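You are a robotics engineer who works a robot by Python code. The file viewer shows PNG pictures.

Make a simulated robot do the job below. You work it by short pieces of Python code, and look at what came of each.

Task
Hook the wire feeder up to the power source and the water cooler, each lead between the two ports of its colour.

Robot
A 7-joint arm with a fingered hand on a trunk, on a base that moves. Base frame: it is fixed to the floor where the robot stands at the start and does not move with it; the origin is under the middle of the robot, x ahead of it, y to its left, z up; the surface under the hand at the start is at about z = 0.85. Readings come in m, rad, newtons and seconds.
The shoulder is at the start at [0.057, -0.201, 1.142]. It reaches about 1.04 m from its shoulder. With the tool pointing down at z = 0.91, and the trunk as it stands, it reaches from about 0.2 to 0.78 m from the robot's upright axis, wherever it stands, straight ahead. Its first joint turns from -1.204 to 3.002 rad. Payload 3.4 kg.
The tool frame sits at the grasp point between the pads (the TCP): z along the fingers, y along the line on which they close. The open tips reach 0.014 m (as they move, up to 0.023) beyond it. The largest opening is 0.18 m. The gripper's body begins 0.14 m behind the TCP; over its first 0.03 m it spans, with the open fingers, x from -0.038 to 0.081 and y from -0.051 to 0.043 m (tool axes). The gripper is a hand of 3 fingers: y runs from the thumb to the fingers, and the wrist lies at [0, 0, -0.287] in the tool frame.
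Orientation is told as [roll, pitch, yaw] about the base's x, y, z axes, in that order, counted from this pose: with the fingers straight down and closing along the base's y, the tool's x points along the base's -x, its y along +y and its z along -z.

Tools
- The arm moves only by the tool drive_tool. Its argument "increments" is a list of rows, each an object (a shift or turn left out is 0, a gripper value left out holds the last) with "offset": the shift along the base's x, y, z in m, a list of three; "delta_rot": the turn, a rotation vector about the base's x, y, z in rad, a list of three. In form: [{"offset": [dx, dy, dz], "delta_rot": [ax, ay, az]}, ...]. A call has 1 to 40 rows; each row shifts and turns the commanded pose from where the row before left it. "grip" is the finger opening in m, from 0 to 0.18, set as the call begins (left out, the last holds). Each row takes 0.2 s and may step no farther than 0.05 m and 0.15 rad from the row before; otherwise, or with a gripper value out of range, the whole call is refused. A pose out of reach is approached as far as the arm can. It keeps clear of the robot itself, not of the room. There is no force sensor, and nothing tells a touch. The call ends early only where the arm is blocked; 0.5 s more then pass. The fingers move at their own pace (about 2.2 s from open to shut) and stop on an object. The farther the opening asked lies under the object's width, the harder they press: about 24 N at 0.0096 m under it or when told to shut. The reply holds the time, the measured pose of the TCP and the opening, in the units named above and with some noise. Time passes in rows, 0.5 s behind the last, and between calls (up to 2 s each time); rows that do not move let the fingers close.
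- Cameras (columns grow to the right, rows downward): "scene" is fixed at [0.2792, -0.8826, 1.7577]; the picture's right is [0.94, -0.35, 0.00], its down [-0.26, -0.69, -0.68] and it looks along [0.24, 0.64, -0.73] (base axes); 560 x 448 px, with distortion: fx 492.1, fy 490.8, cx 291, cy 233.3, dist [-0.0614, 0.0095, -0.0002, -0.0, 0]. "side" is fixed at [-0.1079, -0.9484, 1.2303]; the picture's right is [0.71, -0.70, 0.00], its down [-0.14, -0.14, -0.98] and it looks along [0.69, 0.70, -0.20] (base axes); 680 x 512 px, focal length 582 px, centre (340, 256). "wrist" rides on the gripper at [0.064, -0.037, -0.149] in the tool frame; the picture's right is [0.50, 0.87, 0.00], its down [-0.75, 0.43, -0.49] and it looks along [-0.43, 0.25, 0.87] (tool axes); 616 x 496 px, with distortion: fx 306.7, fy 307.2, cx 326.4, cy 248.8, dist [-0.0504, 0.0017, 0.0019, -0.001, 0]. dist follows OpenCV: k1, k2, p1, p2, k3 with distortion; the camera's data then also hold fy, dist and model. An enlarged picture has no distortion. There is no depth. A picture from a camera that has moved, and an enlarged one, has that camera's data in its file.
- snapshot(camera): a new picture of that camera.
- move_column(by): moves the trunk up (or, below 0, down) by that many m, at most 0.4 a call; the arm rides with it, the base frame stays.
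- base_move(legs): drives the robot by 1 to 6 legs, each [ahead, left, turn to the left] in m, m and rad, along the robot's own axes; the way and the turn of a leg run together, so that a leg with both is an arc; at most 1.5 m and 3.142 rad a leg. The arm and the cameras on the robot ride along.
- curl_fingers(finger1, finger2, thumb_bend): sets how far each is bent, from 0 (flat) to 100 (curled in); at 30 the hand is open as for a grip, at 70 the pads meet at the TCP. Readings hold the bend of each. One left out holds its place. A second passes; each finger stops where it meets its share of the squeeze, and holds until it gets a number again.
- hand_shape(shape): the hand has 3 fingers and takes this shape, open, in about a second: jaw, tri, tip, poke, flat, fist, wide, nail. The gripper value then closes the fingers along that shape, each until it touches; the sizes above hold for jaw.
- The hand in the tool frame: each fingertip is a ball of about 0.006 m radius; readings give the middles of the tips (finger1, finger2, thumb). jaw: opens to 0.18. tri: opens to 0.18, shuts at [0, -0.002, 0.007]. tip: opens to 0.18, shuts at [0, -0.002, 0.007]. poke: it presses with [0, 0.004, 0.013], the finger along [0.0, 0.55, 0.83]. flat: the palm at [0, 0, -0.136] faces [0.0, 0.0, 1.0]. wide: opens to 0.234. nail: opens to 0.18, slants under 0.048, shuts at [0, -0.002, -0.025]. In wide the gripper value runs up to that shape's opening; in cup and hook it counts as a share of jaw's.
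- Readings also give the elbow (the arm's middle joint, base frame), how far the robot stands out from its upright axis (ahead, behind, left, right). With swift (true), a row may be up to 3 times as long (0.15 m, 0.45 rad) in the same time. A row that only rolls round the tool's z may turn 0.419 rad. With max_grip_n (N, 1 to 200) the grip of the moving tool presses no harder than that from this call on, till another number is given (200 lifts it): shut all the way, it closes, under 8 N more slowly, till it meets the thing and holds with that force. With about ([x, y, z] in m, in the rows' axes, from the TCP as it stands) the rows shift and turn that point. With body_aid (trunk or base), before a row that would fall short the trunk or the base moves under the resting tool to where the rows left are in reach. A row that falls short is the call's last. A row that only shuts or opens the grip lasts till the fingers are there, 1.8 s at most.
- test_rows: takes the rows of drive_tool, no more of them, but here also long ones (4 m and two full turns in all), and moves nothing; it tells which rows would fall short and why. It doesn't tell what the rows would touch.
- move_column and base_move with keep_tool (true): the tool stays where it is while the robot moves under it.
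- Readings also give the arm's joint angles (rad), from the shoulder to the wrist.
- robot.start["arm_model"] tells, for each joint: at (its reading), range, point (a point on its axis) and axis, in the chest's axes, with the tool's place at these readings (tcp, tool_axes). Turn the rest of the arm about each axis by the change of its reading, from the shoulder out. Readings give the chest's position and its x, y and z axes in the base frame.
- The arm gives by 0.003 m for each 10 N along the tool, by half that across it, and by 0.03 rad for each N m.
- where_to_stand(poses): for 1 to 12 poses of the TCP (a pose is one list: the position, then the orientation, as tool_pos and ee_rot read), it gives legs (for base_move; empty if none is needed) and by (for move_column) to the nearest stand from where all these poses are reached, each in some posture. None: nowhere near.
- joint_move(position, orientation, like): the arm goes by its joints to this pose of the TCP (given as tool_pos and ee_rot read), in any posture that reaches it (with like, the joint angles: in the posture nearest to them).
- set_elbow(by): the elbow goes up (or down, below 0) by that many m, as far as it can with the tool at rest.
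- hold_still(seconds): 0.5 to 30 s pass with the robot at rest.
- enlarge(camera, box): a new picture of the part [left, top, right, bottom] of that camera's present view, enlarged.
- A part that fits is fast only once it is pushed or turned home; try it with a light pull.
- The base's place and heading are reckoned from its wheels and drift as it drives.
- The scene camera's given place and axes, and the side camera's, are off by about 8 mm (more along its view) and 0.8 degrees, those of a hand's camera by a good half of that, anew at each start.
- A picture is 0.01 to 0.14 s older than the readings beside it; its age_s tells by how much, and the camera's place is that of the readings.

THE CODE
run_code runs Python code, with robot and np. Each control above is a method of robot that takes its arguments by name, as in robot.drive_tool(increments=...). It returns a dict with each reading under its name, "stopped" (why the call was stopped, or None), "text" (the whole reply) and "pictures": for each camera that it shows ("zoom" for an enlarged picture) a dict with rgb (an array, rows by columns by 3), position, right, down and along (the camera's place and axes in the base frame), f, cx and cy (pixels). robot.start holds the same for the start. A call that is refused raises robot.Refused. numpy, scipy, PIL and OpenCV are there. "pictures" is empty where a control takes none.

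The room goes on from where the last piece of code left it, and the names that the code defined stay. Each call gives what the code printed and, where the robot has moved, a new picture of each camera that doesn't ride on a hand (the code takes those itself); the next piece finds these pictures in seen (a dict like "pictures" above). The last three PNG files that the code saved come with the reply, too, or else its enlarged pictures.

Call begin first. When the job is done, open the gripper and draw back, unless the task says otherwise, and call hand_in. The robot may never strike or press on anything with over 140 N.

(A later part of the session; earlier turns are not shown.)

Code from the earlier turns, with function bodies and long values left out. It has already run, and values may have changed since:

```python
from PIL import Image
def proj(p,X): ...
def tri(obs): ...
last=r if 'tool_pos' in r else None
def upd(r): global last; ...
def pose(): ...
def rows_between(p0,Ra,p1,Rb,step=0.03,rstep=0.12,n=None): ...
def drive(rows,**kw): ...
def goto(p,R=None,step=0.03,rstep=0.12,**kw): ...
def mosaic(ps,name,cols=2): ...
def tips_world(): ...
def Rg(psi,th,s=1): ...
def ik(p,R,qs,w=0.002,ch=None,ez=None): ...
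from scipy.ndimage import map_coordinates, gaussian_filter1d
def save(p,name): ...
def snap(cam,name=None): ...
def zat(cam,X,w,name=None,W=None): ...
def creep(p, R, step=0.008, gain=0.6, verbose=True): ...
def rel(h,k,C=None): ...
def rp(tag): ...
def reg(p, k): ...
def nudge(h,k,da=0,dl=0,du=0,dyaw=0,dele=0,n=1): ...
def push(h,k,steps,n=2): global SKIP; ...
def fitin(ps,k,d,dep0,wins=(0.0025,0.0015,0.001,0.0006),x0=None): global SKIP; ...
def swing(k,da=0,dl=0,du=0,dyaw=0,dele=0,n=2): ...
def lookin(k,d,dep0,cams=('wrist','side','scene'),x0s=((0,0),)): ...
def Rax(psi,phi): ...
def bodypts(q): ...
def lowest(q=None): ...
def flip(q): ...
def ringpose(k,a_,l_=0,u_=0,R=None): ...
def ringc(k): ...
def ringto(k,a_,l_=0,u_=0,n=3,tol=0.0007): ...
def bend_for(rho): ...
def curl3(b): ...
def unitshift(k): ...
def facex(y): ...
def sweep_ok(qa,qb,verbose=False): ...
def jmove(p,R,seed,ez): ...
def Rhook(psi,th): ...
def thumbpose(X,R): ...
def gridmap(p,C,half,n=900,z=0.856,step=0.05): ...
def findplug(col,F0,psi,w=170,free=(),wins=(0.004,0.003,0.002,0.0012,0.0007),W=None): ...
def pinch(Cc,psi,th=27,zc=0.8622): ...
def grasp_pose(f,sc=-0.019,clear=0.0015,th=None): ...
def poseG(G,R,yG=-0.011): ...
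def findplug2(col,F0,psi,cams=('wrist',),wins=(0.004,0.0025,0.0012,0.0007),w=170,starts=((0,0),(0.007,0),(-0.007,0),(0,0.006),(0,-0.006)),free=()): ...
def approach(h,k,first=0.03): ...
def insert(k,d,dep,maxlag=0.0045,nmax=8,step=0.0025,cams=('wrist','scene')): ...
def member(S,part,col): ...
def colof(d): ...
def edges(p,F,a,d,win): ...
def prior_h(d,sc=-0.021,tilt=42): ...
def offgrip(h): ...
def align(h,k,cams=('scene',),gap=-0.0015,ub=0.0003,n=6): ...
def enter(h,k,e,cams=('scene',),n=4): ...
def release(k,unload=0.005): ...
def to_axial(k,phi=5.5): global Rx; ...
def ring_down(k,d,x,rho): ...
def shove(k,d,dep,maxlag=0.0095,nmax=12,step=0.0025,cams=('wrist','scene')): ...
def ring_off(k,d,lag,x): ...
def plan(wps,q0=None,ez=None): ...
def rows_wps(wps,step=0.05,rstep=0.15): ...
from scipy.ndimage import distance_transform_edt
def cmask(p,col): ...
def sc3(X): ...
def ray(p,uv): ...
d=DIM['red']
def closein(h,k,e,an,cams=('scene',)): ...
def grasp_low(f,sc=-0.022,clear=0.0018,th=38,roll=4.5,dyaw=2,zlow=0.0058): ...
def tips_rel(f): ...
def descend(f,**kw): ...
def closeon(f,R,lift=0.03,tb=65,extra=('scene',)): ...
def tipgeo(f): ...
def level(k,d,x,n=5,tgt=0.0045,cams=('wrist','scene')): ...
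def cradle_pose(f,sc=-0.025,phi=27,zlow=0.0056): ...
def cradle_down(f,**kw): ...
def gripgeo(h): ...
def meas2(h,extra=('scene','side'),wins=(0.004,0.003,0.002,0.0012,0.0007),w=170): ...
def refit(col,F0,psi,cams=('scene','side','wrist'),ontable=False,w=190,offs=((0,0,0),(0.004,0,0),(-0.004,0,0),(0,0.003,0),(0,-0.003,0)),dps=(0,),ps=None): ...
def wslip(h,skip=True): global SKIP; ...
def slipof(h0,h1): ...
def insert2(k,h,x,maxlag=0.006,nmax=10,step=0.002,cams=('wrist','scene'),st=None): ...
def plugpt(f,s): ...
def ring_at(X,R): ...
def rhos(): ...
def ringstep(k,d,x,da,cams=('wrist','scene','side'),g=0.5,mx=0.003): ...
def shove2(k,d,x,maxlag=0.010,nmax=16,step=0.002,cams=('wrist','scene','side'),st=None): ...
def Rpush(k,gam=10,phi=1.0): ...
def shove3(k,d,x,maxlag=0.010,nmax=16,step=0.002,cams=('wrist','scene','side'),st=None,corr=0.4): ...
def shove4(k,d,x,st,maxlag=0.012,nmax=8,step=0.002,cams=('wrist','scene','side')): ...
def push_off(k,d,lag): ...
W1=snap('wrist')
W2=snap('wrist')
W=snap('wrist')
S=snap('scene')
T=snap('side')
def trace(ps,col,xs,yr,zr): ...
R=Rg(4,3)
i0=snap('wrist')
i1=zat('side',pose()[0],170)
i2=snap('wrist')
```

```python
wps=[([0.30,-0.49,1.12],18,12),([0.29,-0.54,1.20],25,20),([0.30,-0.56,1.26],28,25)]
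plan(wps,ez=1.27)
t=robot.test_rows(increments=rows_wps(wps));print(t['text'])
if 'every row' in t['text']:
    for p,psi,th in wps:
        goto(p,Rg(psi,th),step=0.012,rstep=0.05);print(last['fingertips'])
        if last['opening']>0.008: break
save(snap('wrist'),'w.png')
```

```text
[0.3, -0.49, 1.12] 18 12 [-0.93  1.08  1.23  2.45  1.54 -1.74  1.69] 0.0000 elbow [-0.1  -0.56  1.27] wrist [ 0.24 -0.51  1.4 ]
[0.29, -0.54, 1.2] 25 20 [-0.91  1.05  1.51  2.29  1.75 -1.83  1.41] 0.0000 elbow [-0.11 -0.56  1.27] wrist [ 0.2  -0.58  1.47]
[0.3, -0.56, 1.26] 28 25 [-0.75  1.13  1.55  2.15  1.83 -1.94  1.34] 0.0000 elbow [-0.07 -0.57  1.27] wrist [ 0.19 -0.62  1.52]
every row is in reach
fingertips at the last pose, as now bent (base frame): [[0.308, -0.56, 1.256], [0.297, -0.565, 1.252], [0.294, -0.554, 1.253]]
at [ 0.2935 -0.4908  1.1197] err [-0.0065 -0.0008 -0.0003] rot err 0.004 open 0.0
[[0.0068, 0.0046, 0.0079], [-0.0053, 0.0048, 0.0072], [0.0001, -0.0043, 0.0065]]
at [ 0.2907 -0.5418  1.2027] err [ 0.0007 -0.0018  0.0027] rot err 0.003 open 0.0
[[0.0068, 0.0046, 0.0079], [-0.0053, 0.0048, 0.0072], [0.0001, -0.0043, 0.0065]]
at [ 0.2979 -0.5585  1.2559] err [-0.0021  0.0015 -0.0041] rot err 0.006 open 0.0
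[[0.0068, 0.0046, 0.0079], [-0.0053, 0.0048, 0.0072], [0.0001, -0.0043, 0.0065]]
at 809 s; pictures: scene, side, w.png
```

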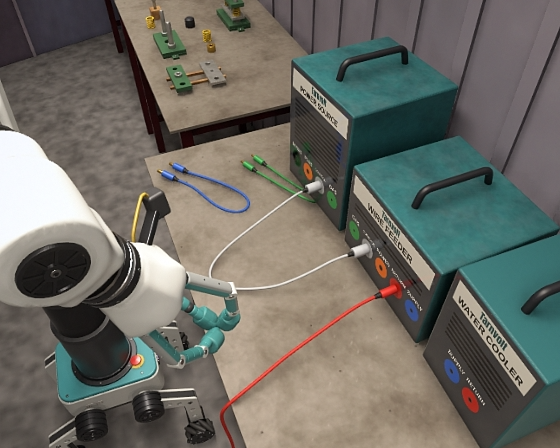

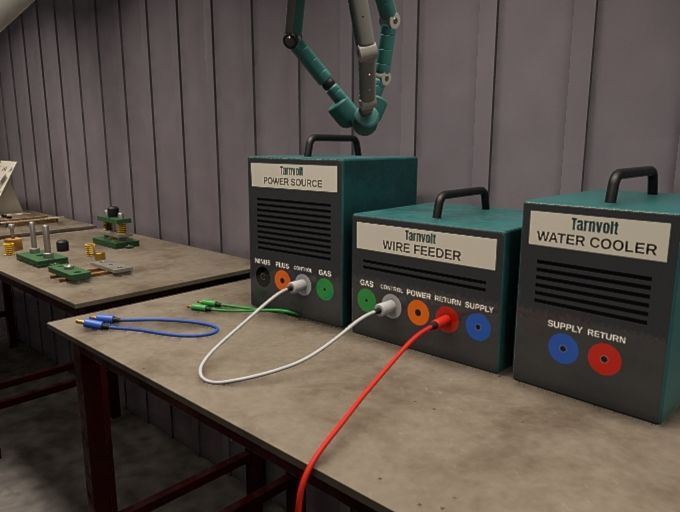

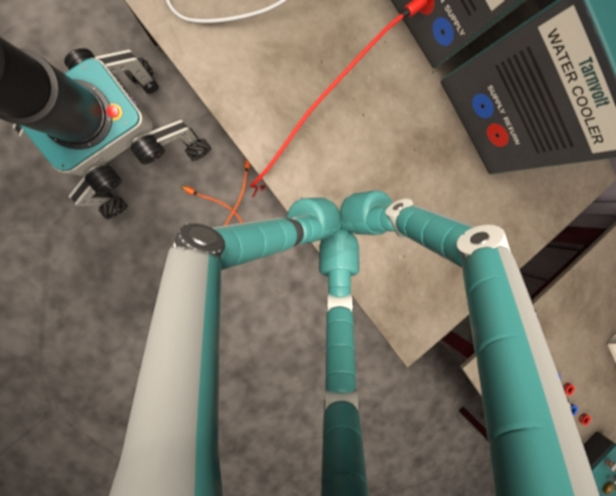

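```python
upd(robot.curl_fingers(finger1=65,finger2=65,thumb_bend=58))
goto([0.36,-0.50,1.1],Rg(15,10));goto([0.47,-0.45,0.99],Rg(12,5));print(last['elbow'])
x,f,o=lookin('F_red',d,[0.0155,0.0175],cams=('scene','side'));print(unitshift('F_red'))
W=snap('wrist');S=snap('scene');T=snap('side')
P=trace([W,S,T],'red',np.arange(0.56,0.33,-0.04),(-0.52,-0.37),(0.85,0.93))
wps=[([0.47,-0.44,0.88],14,3),([0.33,-0.52,0.88],20,3),([0.19,-0.635,0.87],28,3),([0.21,-0.635,1.03],28,10),([0.27,-0.62,1.16],30,20),([0.33,-0.62,1.235],35,28),([0.44,-0.62,1.31],45,32),([0.54,-0.62,1.34],60,35)]
plan(wps,ez=1.25);print([round(float(np.linalg.norm(np.array(w[0])+[0,0,0.012]-[0.645,-0.395,0.925])),3) for w in wps])
print(robot.test_rows(increments=rows_wps(wps,0.1,0.3))['text']);mosaic(o,'m.png')
```

```text
at [ 0.362  -0.4984  1.0986] err [ 0.002   0.0016 -0.0014] rot err 0.007 open 0.0317
at [ 0.4655 -0.45    0.9884] err [-0.0045  0.     -0.0016] rot err 0.004 open 0.0317
[0.1213, -0.5717, 1.4189]
depth 16.7 of 17.8 yaw 0.7 el 2.0 off 0.3 0.2 score 157 tips [[-215.9, -51.2, 56.5], [-245.6, -55.9, 54.5], [-236.9, -9.8, 56.1]]
[-0.  0. -0.]
[ 0.56  -0.412  0.917] 11.0
[ 0.52  -0.421  0.907] 3.3
[ 0.48  -0.43   0.897] 8.5
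[ 0.44  -0.439  0.888] 8.7
[ 0.4   -0.451  0.88 ] 8.5
[ 0.36  -0.465  0.874] 8.2
[0.47, -0.44, 0.88] 14 3 [-1.13  2.06  0.38  1.93  1.43 -0.7   2.12] 0.0073 elbow [ 0.2  -0.54  1.43] wrist [ 0.45 -0.45  1.17]
[0.33, -0.52, 0.88] 20 3 [-0.66  1.2   0.28  2.09  1.1  -1.32  1.61] 0.0000 elbow [-0.04 -0.57  1.25] wrist [ 0.32 -0.53  1.17]
[0.19, -0.635, 0.87] 28 3 [-1.07  0.92  0.76  1.99  1.15 -1.31  1.02] 0.0000 elbow [-0.16 -0.53  1.25] wrist [ 0.18 -0.64  1.16]
[0.21, -0.635, 1.03] 28 10 [-1.04  0.87  1.21  2.12  1.41 -1.65  0.98] 0.0000 elbow [-0.17 -0.52  1.25] wrist [ 0.17 -0.66  1.31]
[0.27, -0.62, 1.16] 30 20 [-0.84  1.    1.4   2.07  1.64 -1.85  1.06] 0.0000 elbow [-0.11 -0.55  1.25] wrist [ 0.19 -0.67  1.43]
[0.33, -0.62, 1.235] 35 28 [-0.46  1.14  1.26  1.89  1.7  -1.99  1.04] 0.0001 elbow [-0.03 -0.57  1.25] wrist [ 0.22 -0.7   1.49]
[0.44, -0.62, 1.31] 45 32 [ 0.45  1.35  0.39  1.52  1.72 -1.99  0.89] 0.0046 elbow [ 0.08 -0.59  1.32] wrist [ 0.33 -0.73  1.55]
[0.54, -0.62, 1.34] 60 35 [ 1.6   1.18 -0.79  0.96  1.71 -1.99  0.48] 0.0133 elbow [ 0.18 -0.56  1.4 ] wrist [ 0.45 -0.75  1.57]
[0.184, 0.34, 0.516, 0.51, 0.502, 0.504, 0.5, 0.494]
every row is in reach
fingertips at the last pose, as now bent (base frame): [[0.56, -0.61, 1.346], [0.547, -0.632, 1.33], [0.515, -0.6, 1.338]]
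at 819 s; pictures: scene, side, m.png
```

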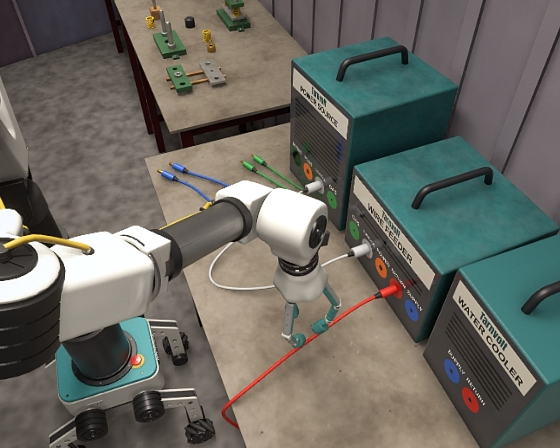

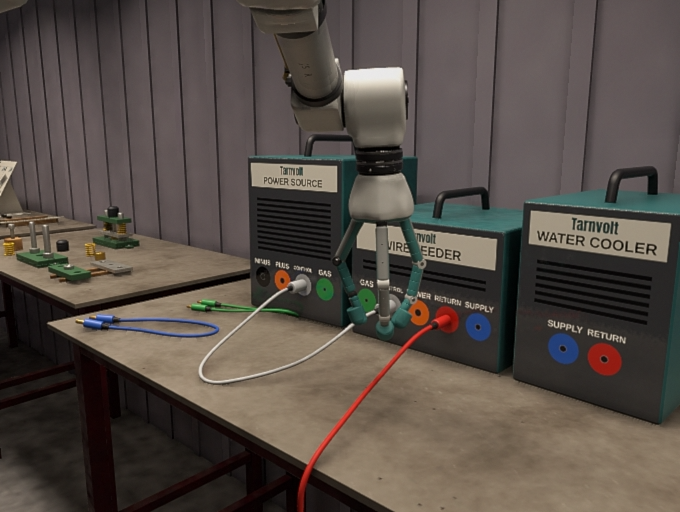

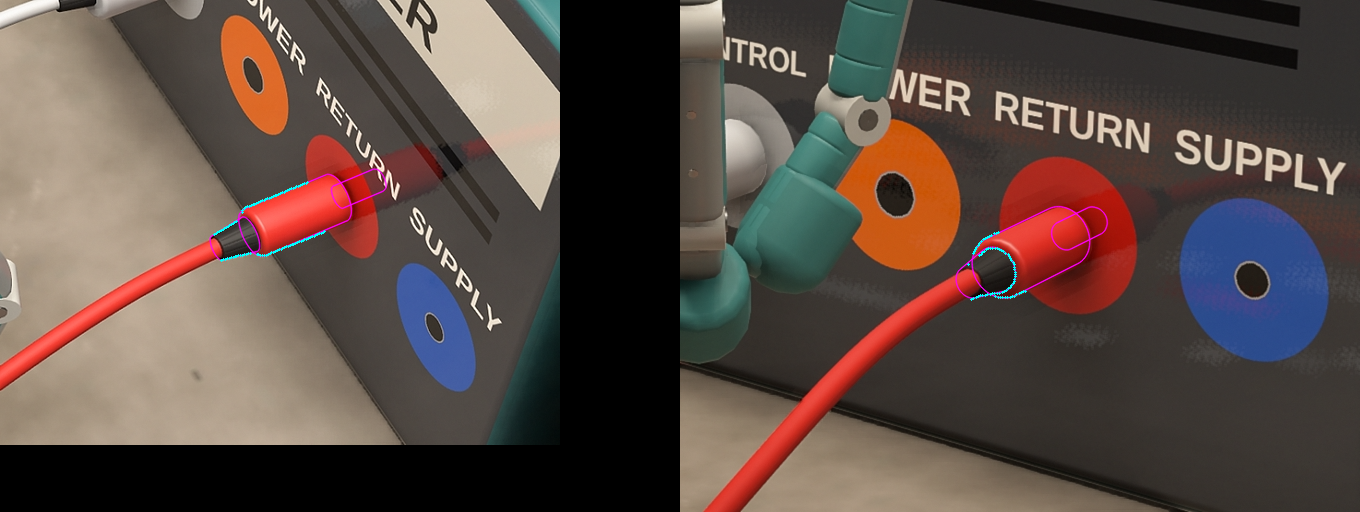

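```python
upd(robot.set_elbow(by=-0.17));print(last['elbow'])
R=Rg(13,3)
goto([0.487,-0.436,0.93],R,step=0.015);goto([0.487,-0.436,0.874],R,step=0.01);print(tips_world())
upd(robot.curl_fingers(finger1=70,finger2=70,thumb_bend=73));print(last['fingertips'],last['bend'])
def follow(wps,step=0.012,rstep=0.05,maxdef=0.004):
    ft0=np.array(last['fingertips'])
    for p,psi,th in wps:
        r=goto(p,Rg(psi,th),step=step,rstep=rstep);df=np.abs(np.array(last['fingertips'])-ft0).max();print('   finger give %.1f'%(df*1e3),'elbow',last['elbow'])
        if df>maxdef or r['stopped']: return False
    return True
follow([([0.42,-0.465,0.885],16,3),([0.33,-0.52,0.885],20,3),([0.26,-0.575,0.875],24,3),([0.195,-0.63,0.865],28,3)])
save(snap('wrist'),'w.png')
```

```text
[0.1162, -0.5751, 1.396]
at [ 0.4888 -0.4369  0.9322] err [ 0.0018 -0.0009  0.0022] rot err 0.003 open 0.0317
at [ 0.4903 -0.4365  0.8751] err [ 0.0033 -0.0005  0.0011] rot err 0.003 open 0.0317
[[ 0.5073 -0.4419  0.8681]
 [ 0.478  -0.4489  0.8673]
 [ 0.4832 -0.4023  0.8684]]
[[0.0057, 0.0049, 0.0069], [-0.0061, 0.005, 0.0078], [-0.0004, -0.0029, 0.0064]] [69.0, 69.0, 71.0]
at [ 0.4185 -0.4666  0.8824] err [-0.0015 -0.0016 -0.0026] rot err 0.004 open 0.0
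   finger give 0.0 elbow [0.1718, -0.5516, 1.4481]
at [ 0.3313 -0.5172  0.8871] err [0.0013 0.0028 0.0021] rot err 0.009 open 0.0
   finger give 1.1 elbow [0.0937, -0.569, 1.4699]
at [ 0.2596 -0.5768  0.8726] err [-0.0004 -0.0018 -0.0024] rot err 0.008 open 0.0
   finger give 2.1 elbow [0.0865, -0.5612, 1.497]
at [ 0.193  -0.6314  0.8671] err [-0.002  -0.0014  0.0021] rot err 0.004 open 0.0
   finger give 2.1 elbow [0.089, -0.5547, 1.5071]
at 837 s; pictures: scene, side, w.png
```

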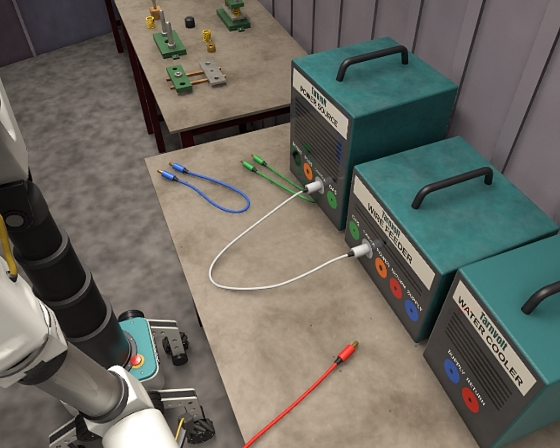

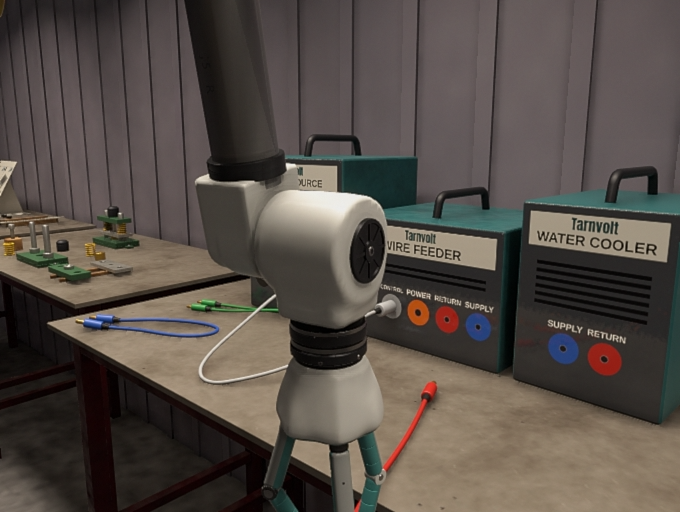

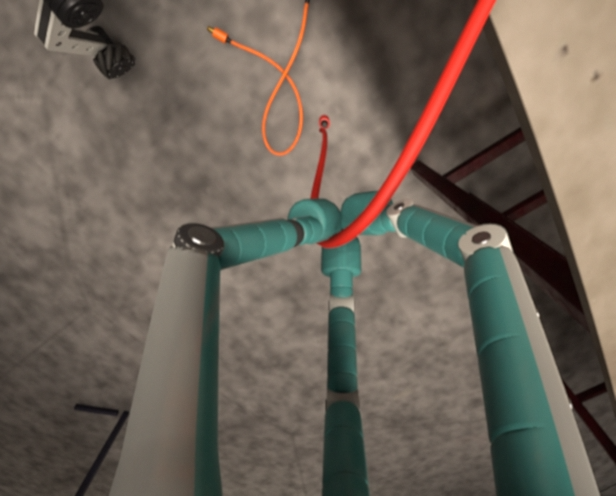

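```python
wps=[([0.21,-0.62,1.0],28,8),([0.26,-0.59,1.14],28,18),([0.31,-0.56,1.25],30,26),([0.34,-0.54,1.335],32,32),([0.45,-0.52,1.35],40,35),([0.57,-0.51,1.35],50,35)]
plan(wps,ez=1.45);t=robot.test_rows(increments=rows_wps(wps,0.1,0.3));print(t['text'])
if 'every row' in t['text']: follow(wps[:4],step=0.015,maxdef=0.005)
save(snap('wrist'),'w.png')
```

```text
[0.21, -0.62, 1.0] 28 8 [ 1.1   2.13 -1.58  2.16  1.62 -0.97  1.08] 0.0000 elbow [-0.14 -0.55  1.45] wrist [ 0.17 -0.64  1.28]
[0.26, -0.59, 1.14] 28 18 [ 1.22  2.21 -1.26  2.19  1.91 -1.2   1.05] 0.0000 elbow [-0.17 -0.54  1.45] wrist [ 0.18 -0.63  1.41]
[0.31, -0.56, 1.25] 30 26 [ 1.23  2.15 -0.96  2.11  2.1  -1.34  1.09] 0.0000 elbow [-0.15 -0.55  1.45] wrist [ 0.2  -0.62  1.51]
[0.34, -0.54, 1.335] 32 32 [ 1.21  2.06 -0.74  2.01  2.2  -1.45  1.14] 0.0000 elbow [-0.13 -0.56  1.45] wrist [ 0.21 -0.62  1.58]
[0.45, -0.52, 1.35] 40 35 [ 0.75  1.8  -0.29  1.79  2.16 -1.46  1.08] 0.0001 elbow [-0.02 -0.58  1.45] wrist [ 0.32 -0.63  1.59]
[0.57, -0.51, 1.35] 50 35 [-0.87  1.86  1.31  1.36  2.09 -1.56  0.87] 0.0002 elbow [ 0.13 -0.57  1.45] wrist [ 0.46 -0.64  1.59]
every row is in reach
fingertips at the last pose, as now bent (base frame): [[0.581, -0.504, 1.347], [0.576, -0.513, 1.341], [0.57, -0.504, 1.345]]
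at [ 0.2092 -0.6201  0.9985] err [-0.0008 -0.0001 -0.0015] rot err 0.003 open 0.0
   finger give 0.0 elbow [-0.0034, -0.521, 1.5902]
at [ 0.2591 -0.5895  1.1417] err [-0.0009  0.0005  0.0017] rot err 0.005 open 0.0
   finger give 1.5 elbow [-0.0998, -0.4835, 1.6047]
at [ 0.3126 -0.5587  1.2518] err [0.0026 0.0013 0.0018] rot err 0.004 open 0.0
   finger give 1.5 elbow [-0.1445, -0.4966, 1.5601]
at [ 0.3398 -0.5409  1.3328] err [-0.0002 -0.0009 -0.0022] rot err 0.005 open 0.0
   finger give 1.5 elbow [-0.1413, -0.5055, 1.5498]
at 849 s; pictures: scene, side, w.png
```

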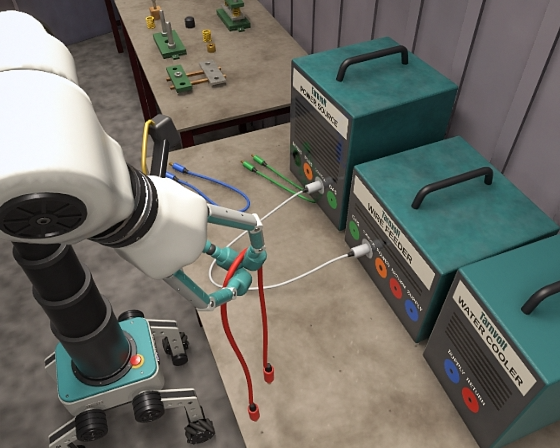

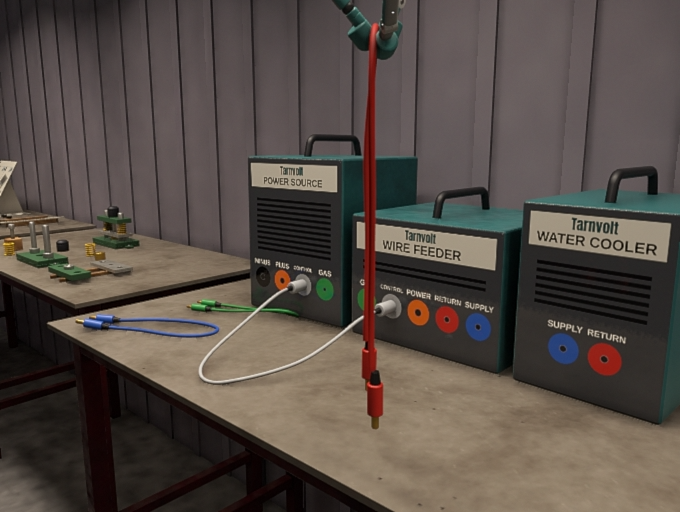

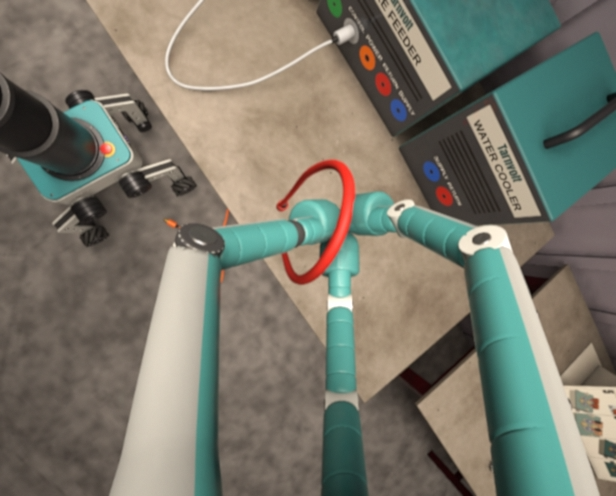

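```python
S=seen['scene'];T=seen['side'];S=snap('scene');T=snap('side')
print(tri([(S,(269,383)),(T,(368,388))]),tri([(S,(254,420)),(T,(375,429))]))
wps=[([0.45,-0.50,1.345],45,32),([0.56,-0.47,1.345],70,30),([0.615,-0.46,1.34],82,28)]
t=robot.test_rows(increments=rows_wps(wps,0.1,0.3));print(t['text'])
if 'every row' in t['text']: follow(wps,step=0.012,maxdef=0.005)
upd(robot.hold_still(seconds=2))
```

```text
(array([ 0.3774, -0.502 ,  0.9339]), [0.0006, 0.0006]) (array([ 0.3336, -0.5512,  0.9153]), [0.0011, 0.0011])
every row is in reach
fingertips at the last pose, as now bent (base frame): [[0.621, -0.45, 1.337], [0.621, -0.462, 1.331], [0.612, -0.457, 1.336]]
at [ 0.4508 -0.4994  1.3454] err [0.0008 0.0006 0.0004] rot err 0.005 open 0.0
   finger give 1.7 elbow [-0.0158, -0.5575, 1.5215]
at [ 0.5608 -0.4702  1.3419] err [ 0.0008 -0.0002 -0.0031] rot err 0.004 open 0.0
   finger give 1.7 elbow [0.1539, -0.51, 1.561]
at [ 0.6137 -0.4589  1.3441] err [-0.0013  0.0011  0.0041] rot err 0.009 open 0.0
   finger give 1.7 elbow [0.2498, -0.4553, 1.5462]
at 861 s; pictures: scene, side
```

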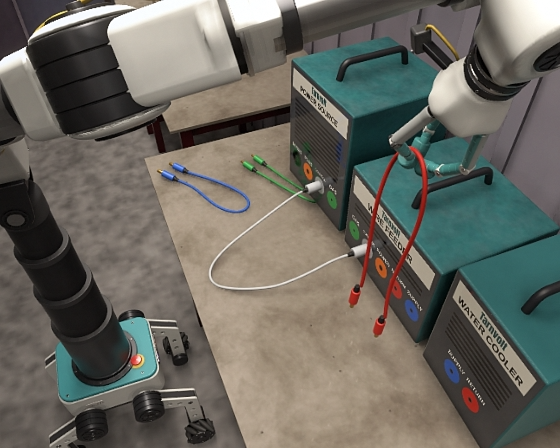

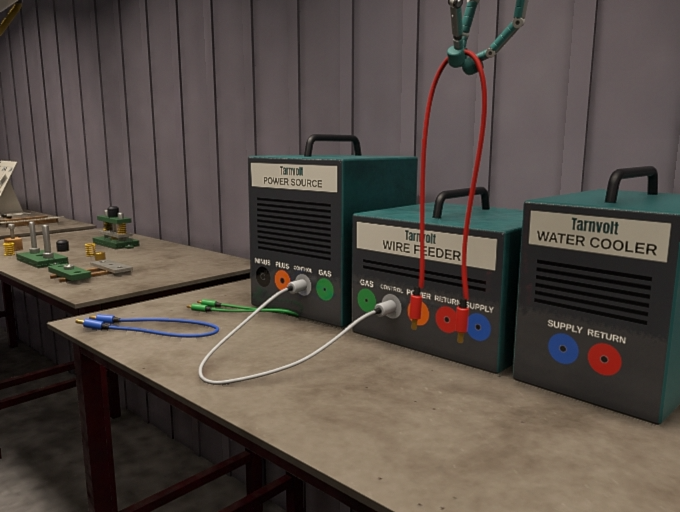

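```python
wps=[([0.655,-0.45,1.285],86,27),([0.59,-0.45,1.25],88,25),([0.48,-0.45,1.18],90,22),([0.385,-0.455,1.09],90,18),([0.31,-0.46,0.98],90,14),([0.275,-0.46,0.90],90,10)]
t=robot.test_rows(increments=rows_wps(wps,0.1,0.3));print(t['text'])
if 'every row' in t['text']: follow(wps,step=0.012,maxdef=0.005)
W=snap('wrist');save(W,'w.png')
```

```text
every row is in reach
fingertips at the last pose, as now bent (base frame): [[0.28, -0.453, 0.893], [0.28, -0.466, 0.891], [0.271, -0.461, 0.895]]
at [ 0.6557 -0.4492  1.286 ] err [0.0007 0.0008 0.001 ] rot err 0.004 open 0.0
   finger give 0.0 elbow [0.3088, -0.4228, 1.5064]
at [ 0.589  -0.4516  1.2501] err [-0.001  -0.0016  0.0001] rot err 0.004 open 0.0
   finger give 0.0 elbow [0.2196, -0.5008, 1.5153]
at [ 0.4811 -0.4498  1.1765] err [ 0.0011  0.0002 -0.0035] rot err 0.009 open 0.0
   finger give 2.0 elbow [0.1088, -0.5667, 1.4559]
at [ 0.3821 -0.4566  1.0934] err [-0.0029 -0.0016  0.0034] rot err 0.008 open 0.0
   finger give 2.0 elbow [0.0187, -0.5851, 1.3237]
at [ 0.3114 -0.4612  0.9792] err [ 0.0014 -0.0012 -0.0008] rot err 0.005 open 0.0
   finger give 2.0 elbow [-0.0571, -0.5596, 1.2468]
at [ 0.2758 -0.4591  0.8998] err [ 0.0008  0.0009 -0.0002] rot err 0.002 open 0.0
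   finger give 2.0 elbow [-0.0883, -0.545, 1.2309]
at 880 s; pictures: scene, side, w.png
```

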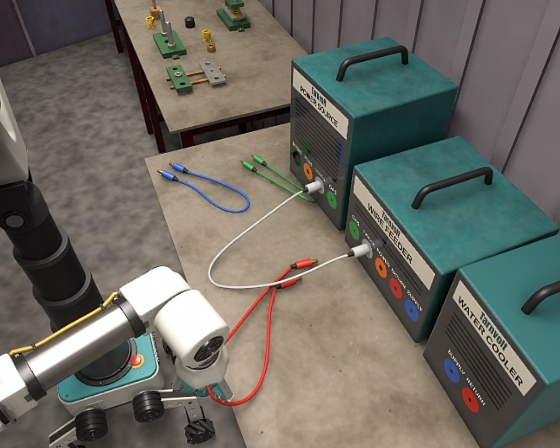

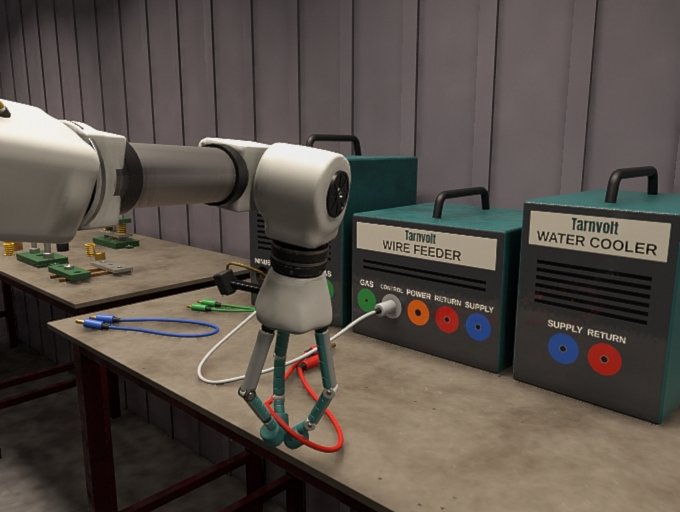

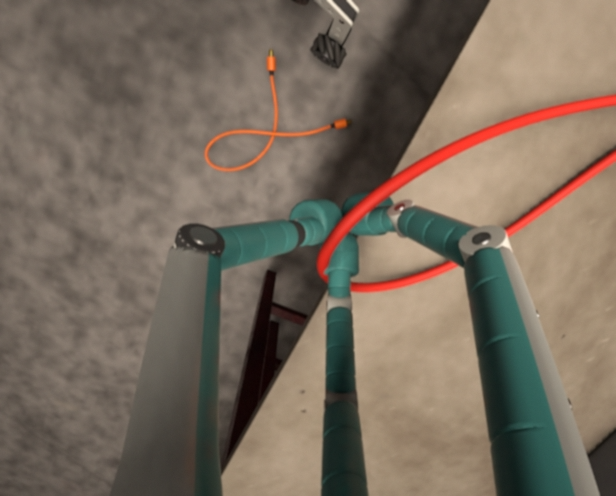

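```python
follow([([0.275,-0.49,0.90],75,8),([0.27,-0.52,0.90],58,6)],step=0.006,rstep=0.025,maxdef=0.006)
W=snap('wrist');save(W,'w.png')
```

```text
at [ 0.2735 -0.4907  0.8994] err [-0.0015 -0.0007 -0.0006] rot err 0.006 open 0.0
   finger give 0.0 elbow [-0.1036, -0.5349, 1.2202]
at [ 0.2704 -0.5211  0.8994] err [ 0.0004 -0.0011 -0.0006] rot err 0.004 open 0.0
   finger give 0.0 elbow [-0.1124, -0.5242, 1.2066]
at 886 s; pictures: scene, side, w.png
```

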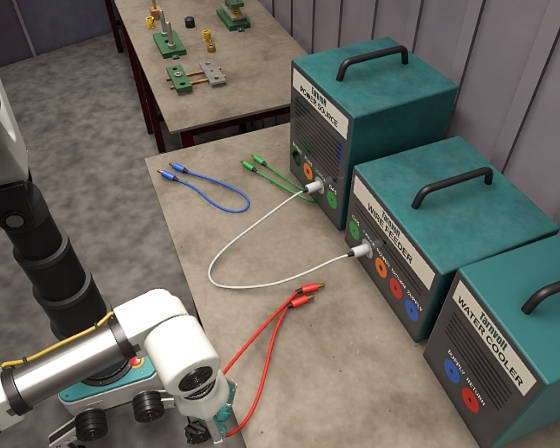

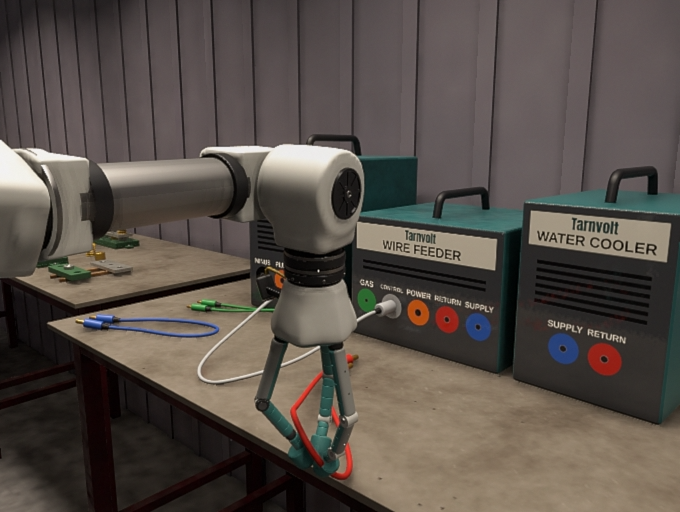

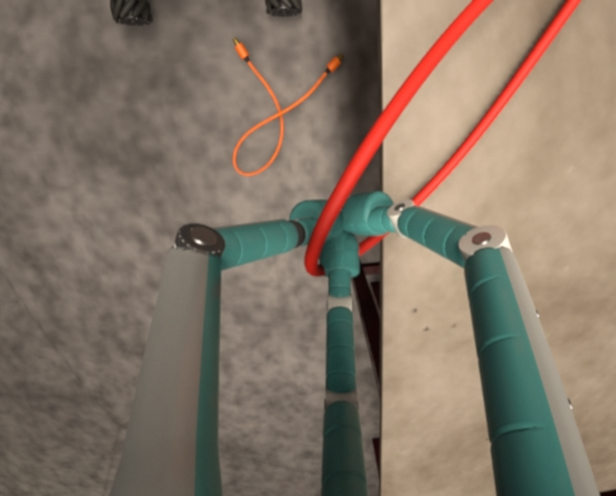

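```python
follow([([0.27,-0.58,0.895],70,5),([0.275,-0.61,0.878],85,4)],step=0.008,rstep=0.04,maxdef=0.006)
upd(robot.curl_fingers(finger1=63,finger2=63,thumb_bend=60))
p,R=pose();goto(p+[0,0,0.08],R,step=0.012)
goto([0.50,-0.44,1.0],Rg(30,30))
W=snap('wrist');Image.fromarray(gridmap(W,(0.50,-0.44),0.2,z=0.858,step=0.05)).save('g.png');print(last['elbow'])
```

```text
at [ 0.2706 -0.5811  0.8952] err [ 0.0006 -0.0011  0.0002] rot err 0.004 open 0.0
   finger give 0.0 elbow [-0.0982, -0.5375, 1.2236]
at [ 0.2748 -0.6076  0.8772] err [-0.0002  0.0024 -0.0008] rot err 0.003 open 0.0
   finger give 0.0 elbow [-0.0798, -0.5471, 1.2398]
at [ 0.2741 -0.609   0.9591] err [-0.0009 -0.0014  0.0022] rot err 0.003 open 0.0294
at [ 0.4997 -0.4385  1.0009] err [-0.0003  0.0015  0.0009] rot err 0.006 open 0.0295
[0.0141, -0.5699, 1.2601]
at 895 s; pictures: scene, side, g.png
```

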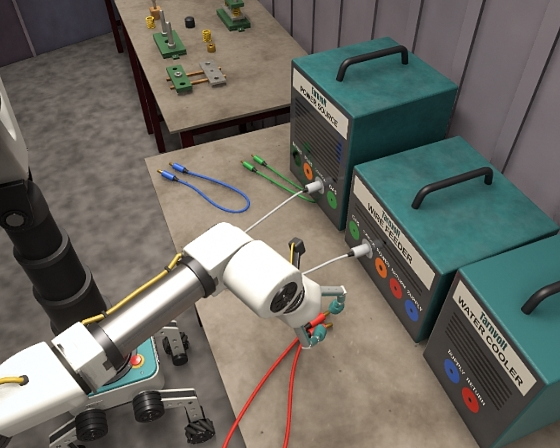

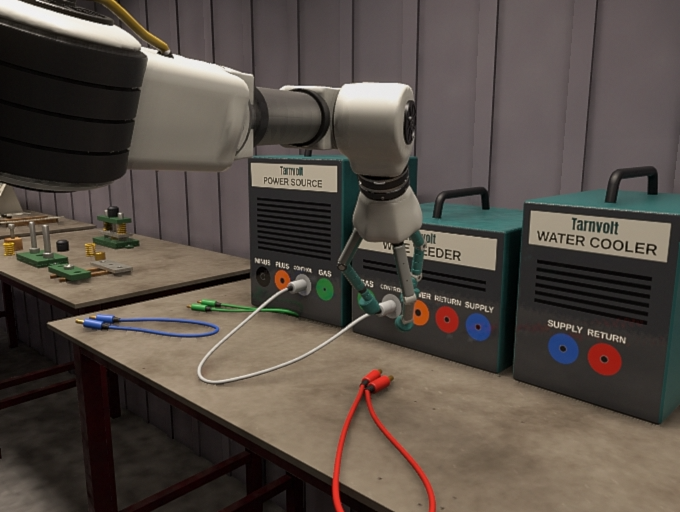

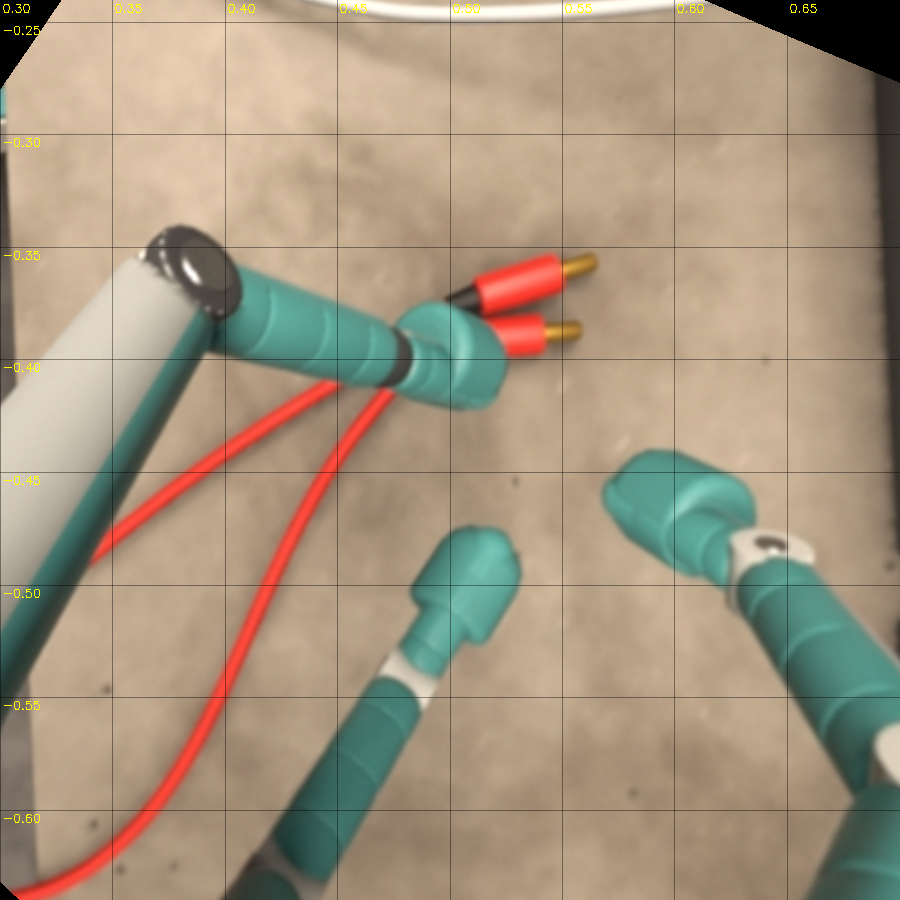

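```python
upd(robot.hand_shape(shape='poke'));upd(robot.hold_still(seconds=0.5));print(last['fingertips'])
R=Rg(35,20)
goto(thumbpose([0.412,-0.462,0.89],R),R,step=0.015)
creep(thumbpose([0.412,-0.462,0.858],R),R,step=0.008,verbose=False);print(tips_world()[2])
def sweep(pts,psis,th=20,z=0.858,step=0.008):
    for X,psi in zip(pts,psis):
        R=Rg(psi,th);p0,Ra=pose();e=z-tips_world()[2,2]
        drive(rows_between(p0,Ra,thumbpose([X[0],X[1],z],R),R,step,0.05));print(tips_world()[2])
sweep([(0.45,-0.475),(0.50,-0.505),(0.54,-0.555),(0.555,-0.61)],[32,25,15,5])
save(snap('wrist'),'w.png')
```

```text
[[0.0143, 0.0072, -0.0461], [-0.0131, 0.0083, -0.0464], [-0.0001, -0.0001, 0.0087]]
at [ 0.4093 -0.4638  0.8951] err [-0.0004 -0.0001 -0.0031] rot err 0.007 open 0.0002
[ 0.4116 -0.4627  0.8604]
[ 0.4497 -0.4757  0.8583]
[ 0.499  -0.5043  0.8585]
[ 0.54   -0.5546  0.8585]
[ 0.5578 -0.6083  0.8578]
at 912 s; pictures: scene, side, w.png
```

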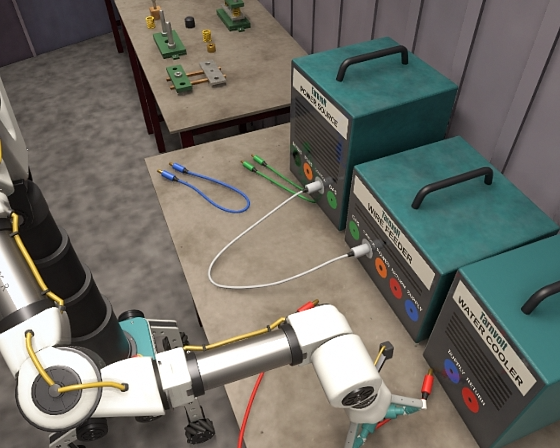

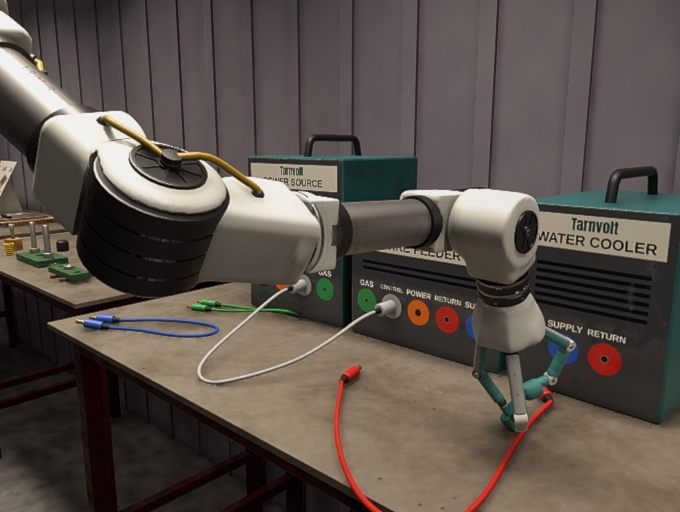

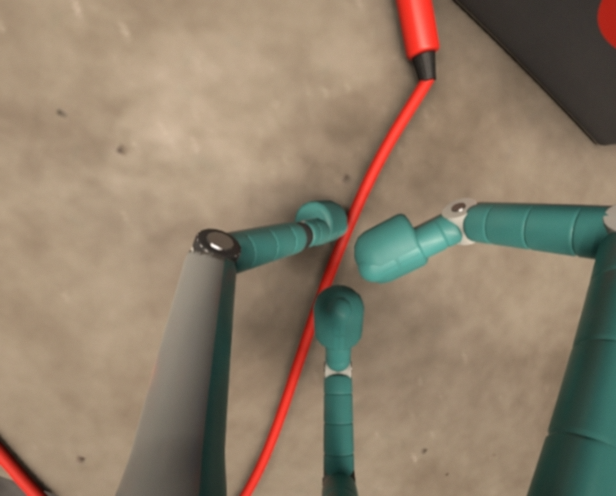

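```python
sweep([(0.552,-0.585)],[5])
p,R=pose();goto(p+[0,0,0.06],R,step=0.012)
upd(robot.hand_shape(shape='jaw'));upd(robot.curl_fingers(finger1=70,finger2=70,thumb_bend=58))
goto([0.52,-0.50,1.05],Rg(20,30))
W=snap('wrist');Image.fromarray(gridmap(W,(0.50,-0.50),0.25,z=0.858,step=0.05)).save('g.png');print(last['elbow'])
```

```text
[ 0.5514 -0.5882  0.8575]
at [ 0.5484 -0.5881  0.9234] err [-0.0001 -0.0008 -0.0013] rot err 0.009 open 0.0002
at [ 0.5196 -0.4958  1.0505] err [-0.0004  0.0042  0.0005] rot err 0.008 open 0.024
[0.0224, -0.5626, 1.2275]
at 919 s; pictures: scene, side, g.png
```

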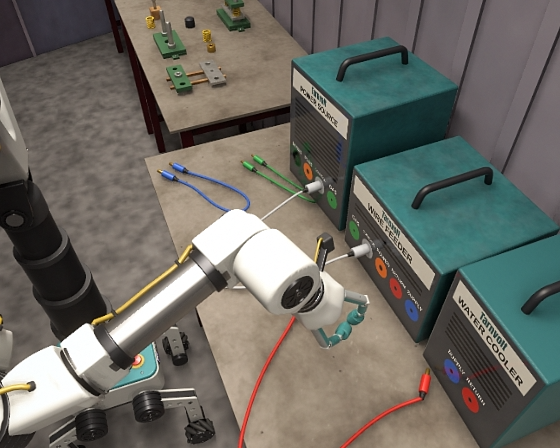

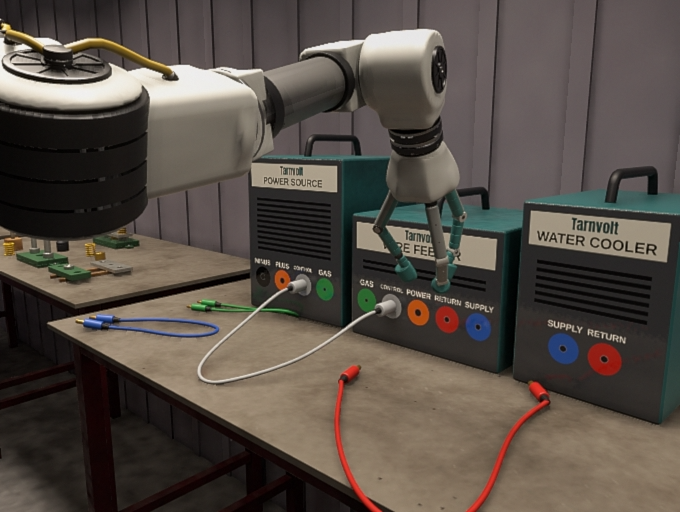

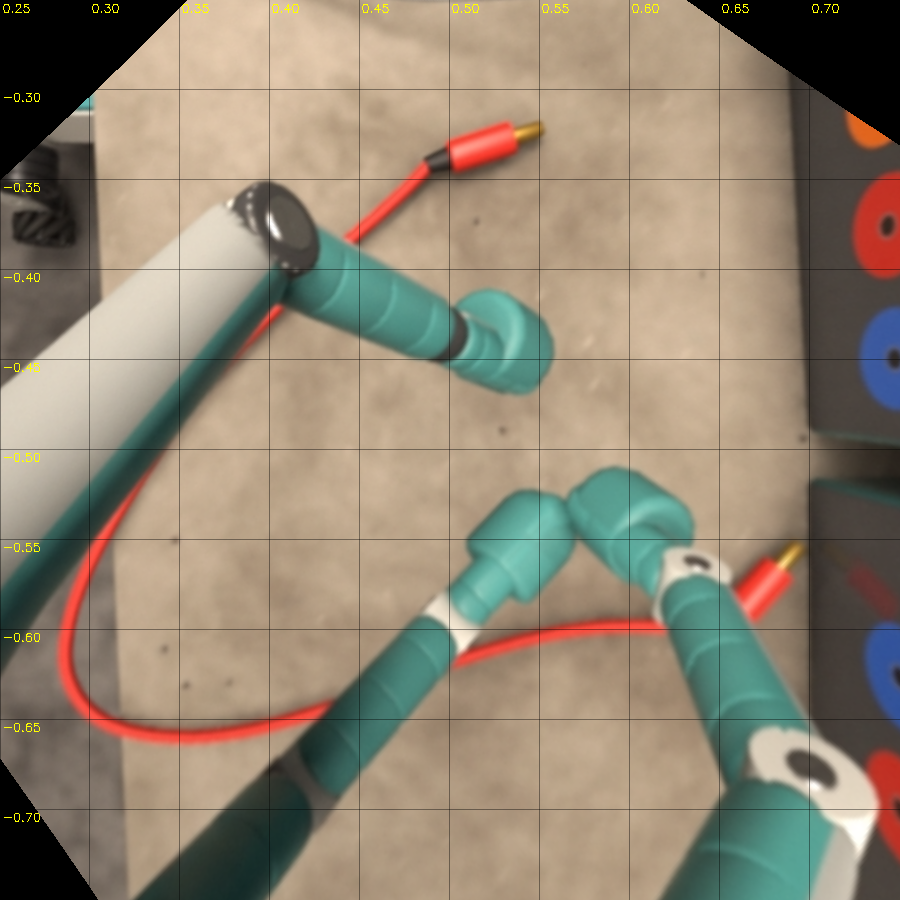

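```python
upd(robot.curl_fingers(thumb_bend=60))
q,e_,_=ik(np.array([0.65,-0.61,0.865]),Rg(48,50),np.array(last['joint angles']),ez=1.2);print(q,e_,lowest(q))
q,e_,_=ik(np.array([0.655,-0.665,0.93]),Rg(5,50),np.array(last['joint angles']),ez=1.2);print(q,e_,lowest(q))
goto([0.60,-0.60,0.97],Rg(45,45))
goto([0.642,-0.618,0.915],Rg(48,50),step=0.015);print(last['joint angles'],last['elbow'],lowest(),last['fingertips'])
f,o=refit('red',(0.683,-0.567,0.8597),50,ontable=True,dps=(0,-5,5),offs=((0,0,0),(0.003,0.003,0),(-0.003,-0.003,0)));mosaic(o,'m.png')
```

```text
[ 0.8596  0.7869 -0.2085  0.3684  1.5288 -1.3007 -0.1085] 0.042349778059475186 {'elbow': 0.268, 'wrist': 0.148, 'fore': 0.212}
[ 0.3222  1.0808 -0.344   1.2204  1.4551 -0.5998  1.1355] 6.445419796368054e-05 {'elbow': 0.253, 'wrist': 0.194, 'fore': 0.23}
at [ 0.5997 -0.6019  0.971 ] err [-0.0003 -0.0019  0.001 ] rot err 0.006 open 0.0178
at [ 0.6239 -0.6108  0.945 ] err [-0.0181  0.0072  0.03  ] rot err 0.049 open 0.0178
[1.037, 0.846, -0.33, 0.286, 1.536, -1.459, -0.077] [0.259, -0.4801, 1.2643] {'elbow': 0.316, 'wrist': 0.221, 'fore': 0.284} [[0.0058, 0.0027, 0.0071], [-0.0058, 0.0039, 0.0076], [0.0009, -0.0291, 0.0071]]
F [ 0.6804 -0.5663  0.8597] psi 48.2 el 0.0 [45, 176, 141] 0.12
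at 923 s; pictures: scene, side, m.png
```

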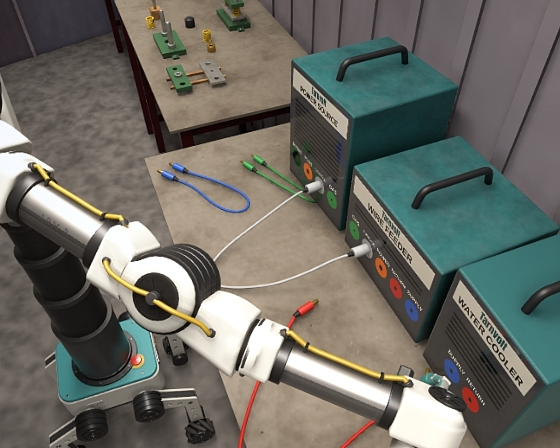

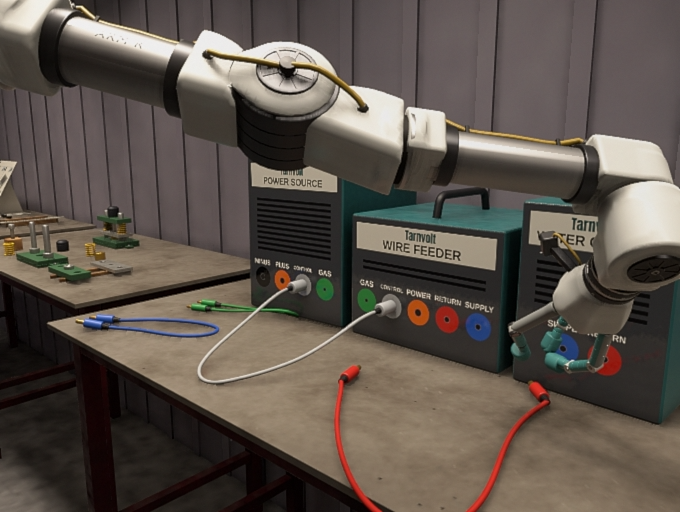

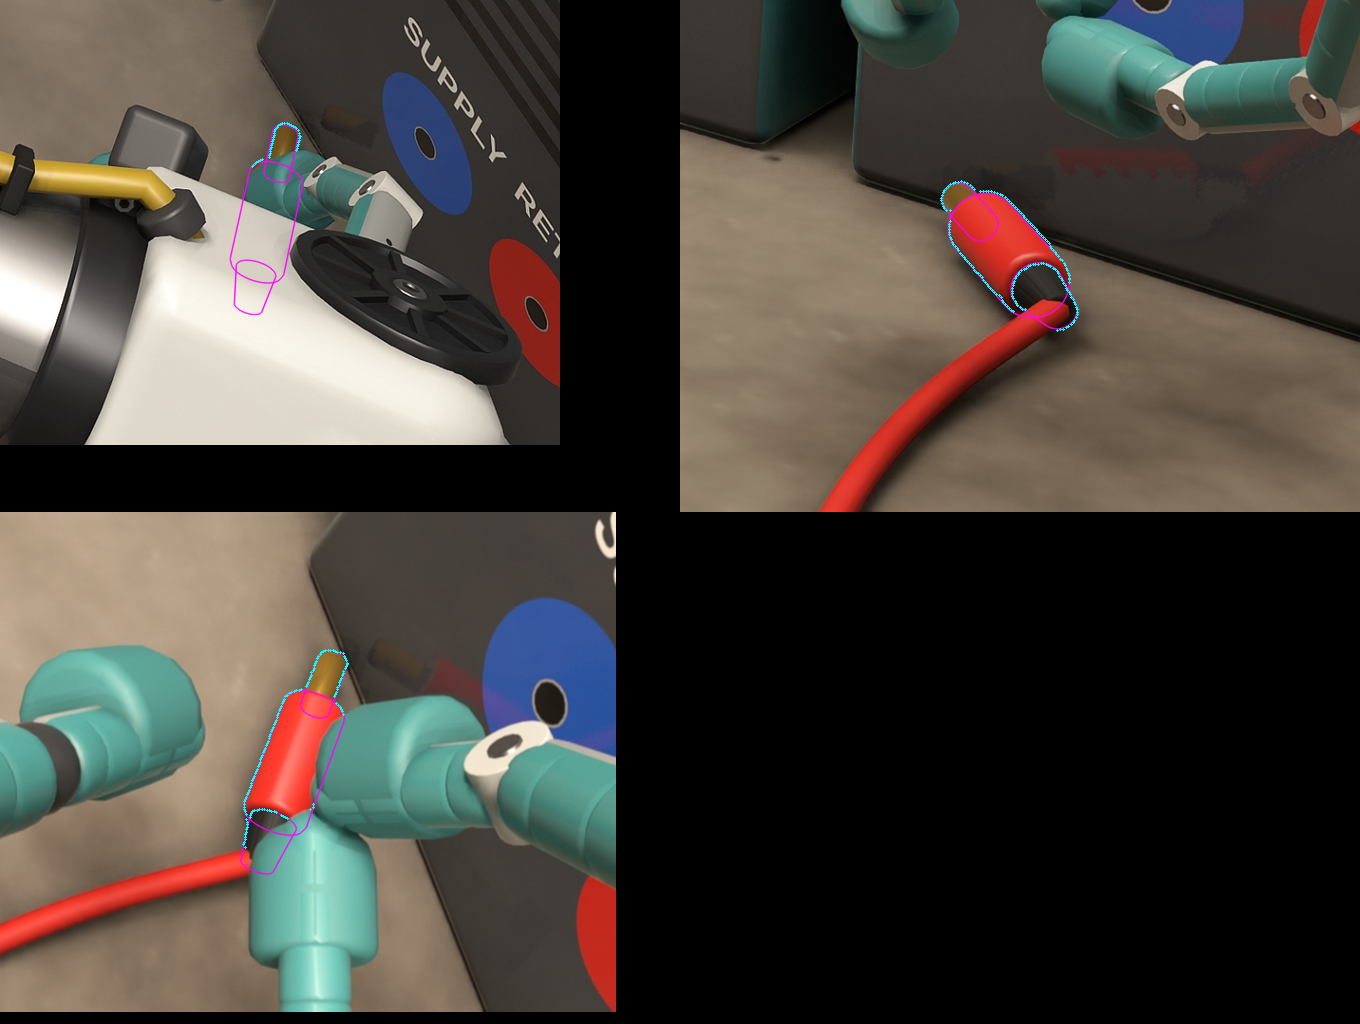

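```python
goto([0.585,-0.60,0.98],Rg(40,45),step=0.015)
upd(robot.move_column(by=-0.14,keep_tool=True));print(last['tool_pos'],last['chest position'],last['joint angles'],last['elbow'])
q,e_,_=ik(np.array([0.655,-0.612,0.865]),Rg(46,50),np.array(last['joint angles']),ez=1.15);print(q,e_,lowest(q))
goto([0.640,-0.620,0.91],Rg(46,50),step=0.015);print(last['joint angles'],last['elbow'],lowest(),last['fingertips'])
f,o=refit('red',f['F'],48,cams=('wrist','side'),ontable=True,offs=((0,0,0),(0.003,0.003,0),(-0.003,-0.003,0)));mosaic(o,'m.png')
```

```text
at [ 0.5792 -0.5973  0.981 ] err [-0.0058  0.0027  0.001 ] rot err 0.006 open 0.0178
[0.5789, -0.5989, 0.9818] [0.0164, -0.0086, 1.2323] [0.272, 1.316, 0.075, 1.419, 1.85, -1.306, 0.696] [0.0852, -0.5738, 1.1488]
[ 1.1807  0.8724 -0.4602  0.2956  1.6343 -1.4818 -0.0118] 0.0006500879259216936 {'elbow': 0.201, 'wrist': 0.129, 'fore': 0.195}
at [ 0.638  -0.6197  0.9114] err [-0.002   0.0003  0.0014] rot err 0.008 open 0.0178
[0.89, 1.004, -0.216, 0.771, 1.642, -1.529, 0.26] [0.2142, -0.525, 1.1124] {'elbow': 0.167, 'wrist': 0.181, 'fore': 0.244} [[0.0058, 0.0027, 0.0071], [-0.0058, 0.0039, 0.0076], [0.0009, -0.0291, 0.0071]]
F [ 0.6809 -0.5653  0.8597] psi 48.1 el -0.0 [213, 149] 0.06
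at 931 s; pictures: scene, side, m.png
```

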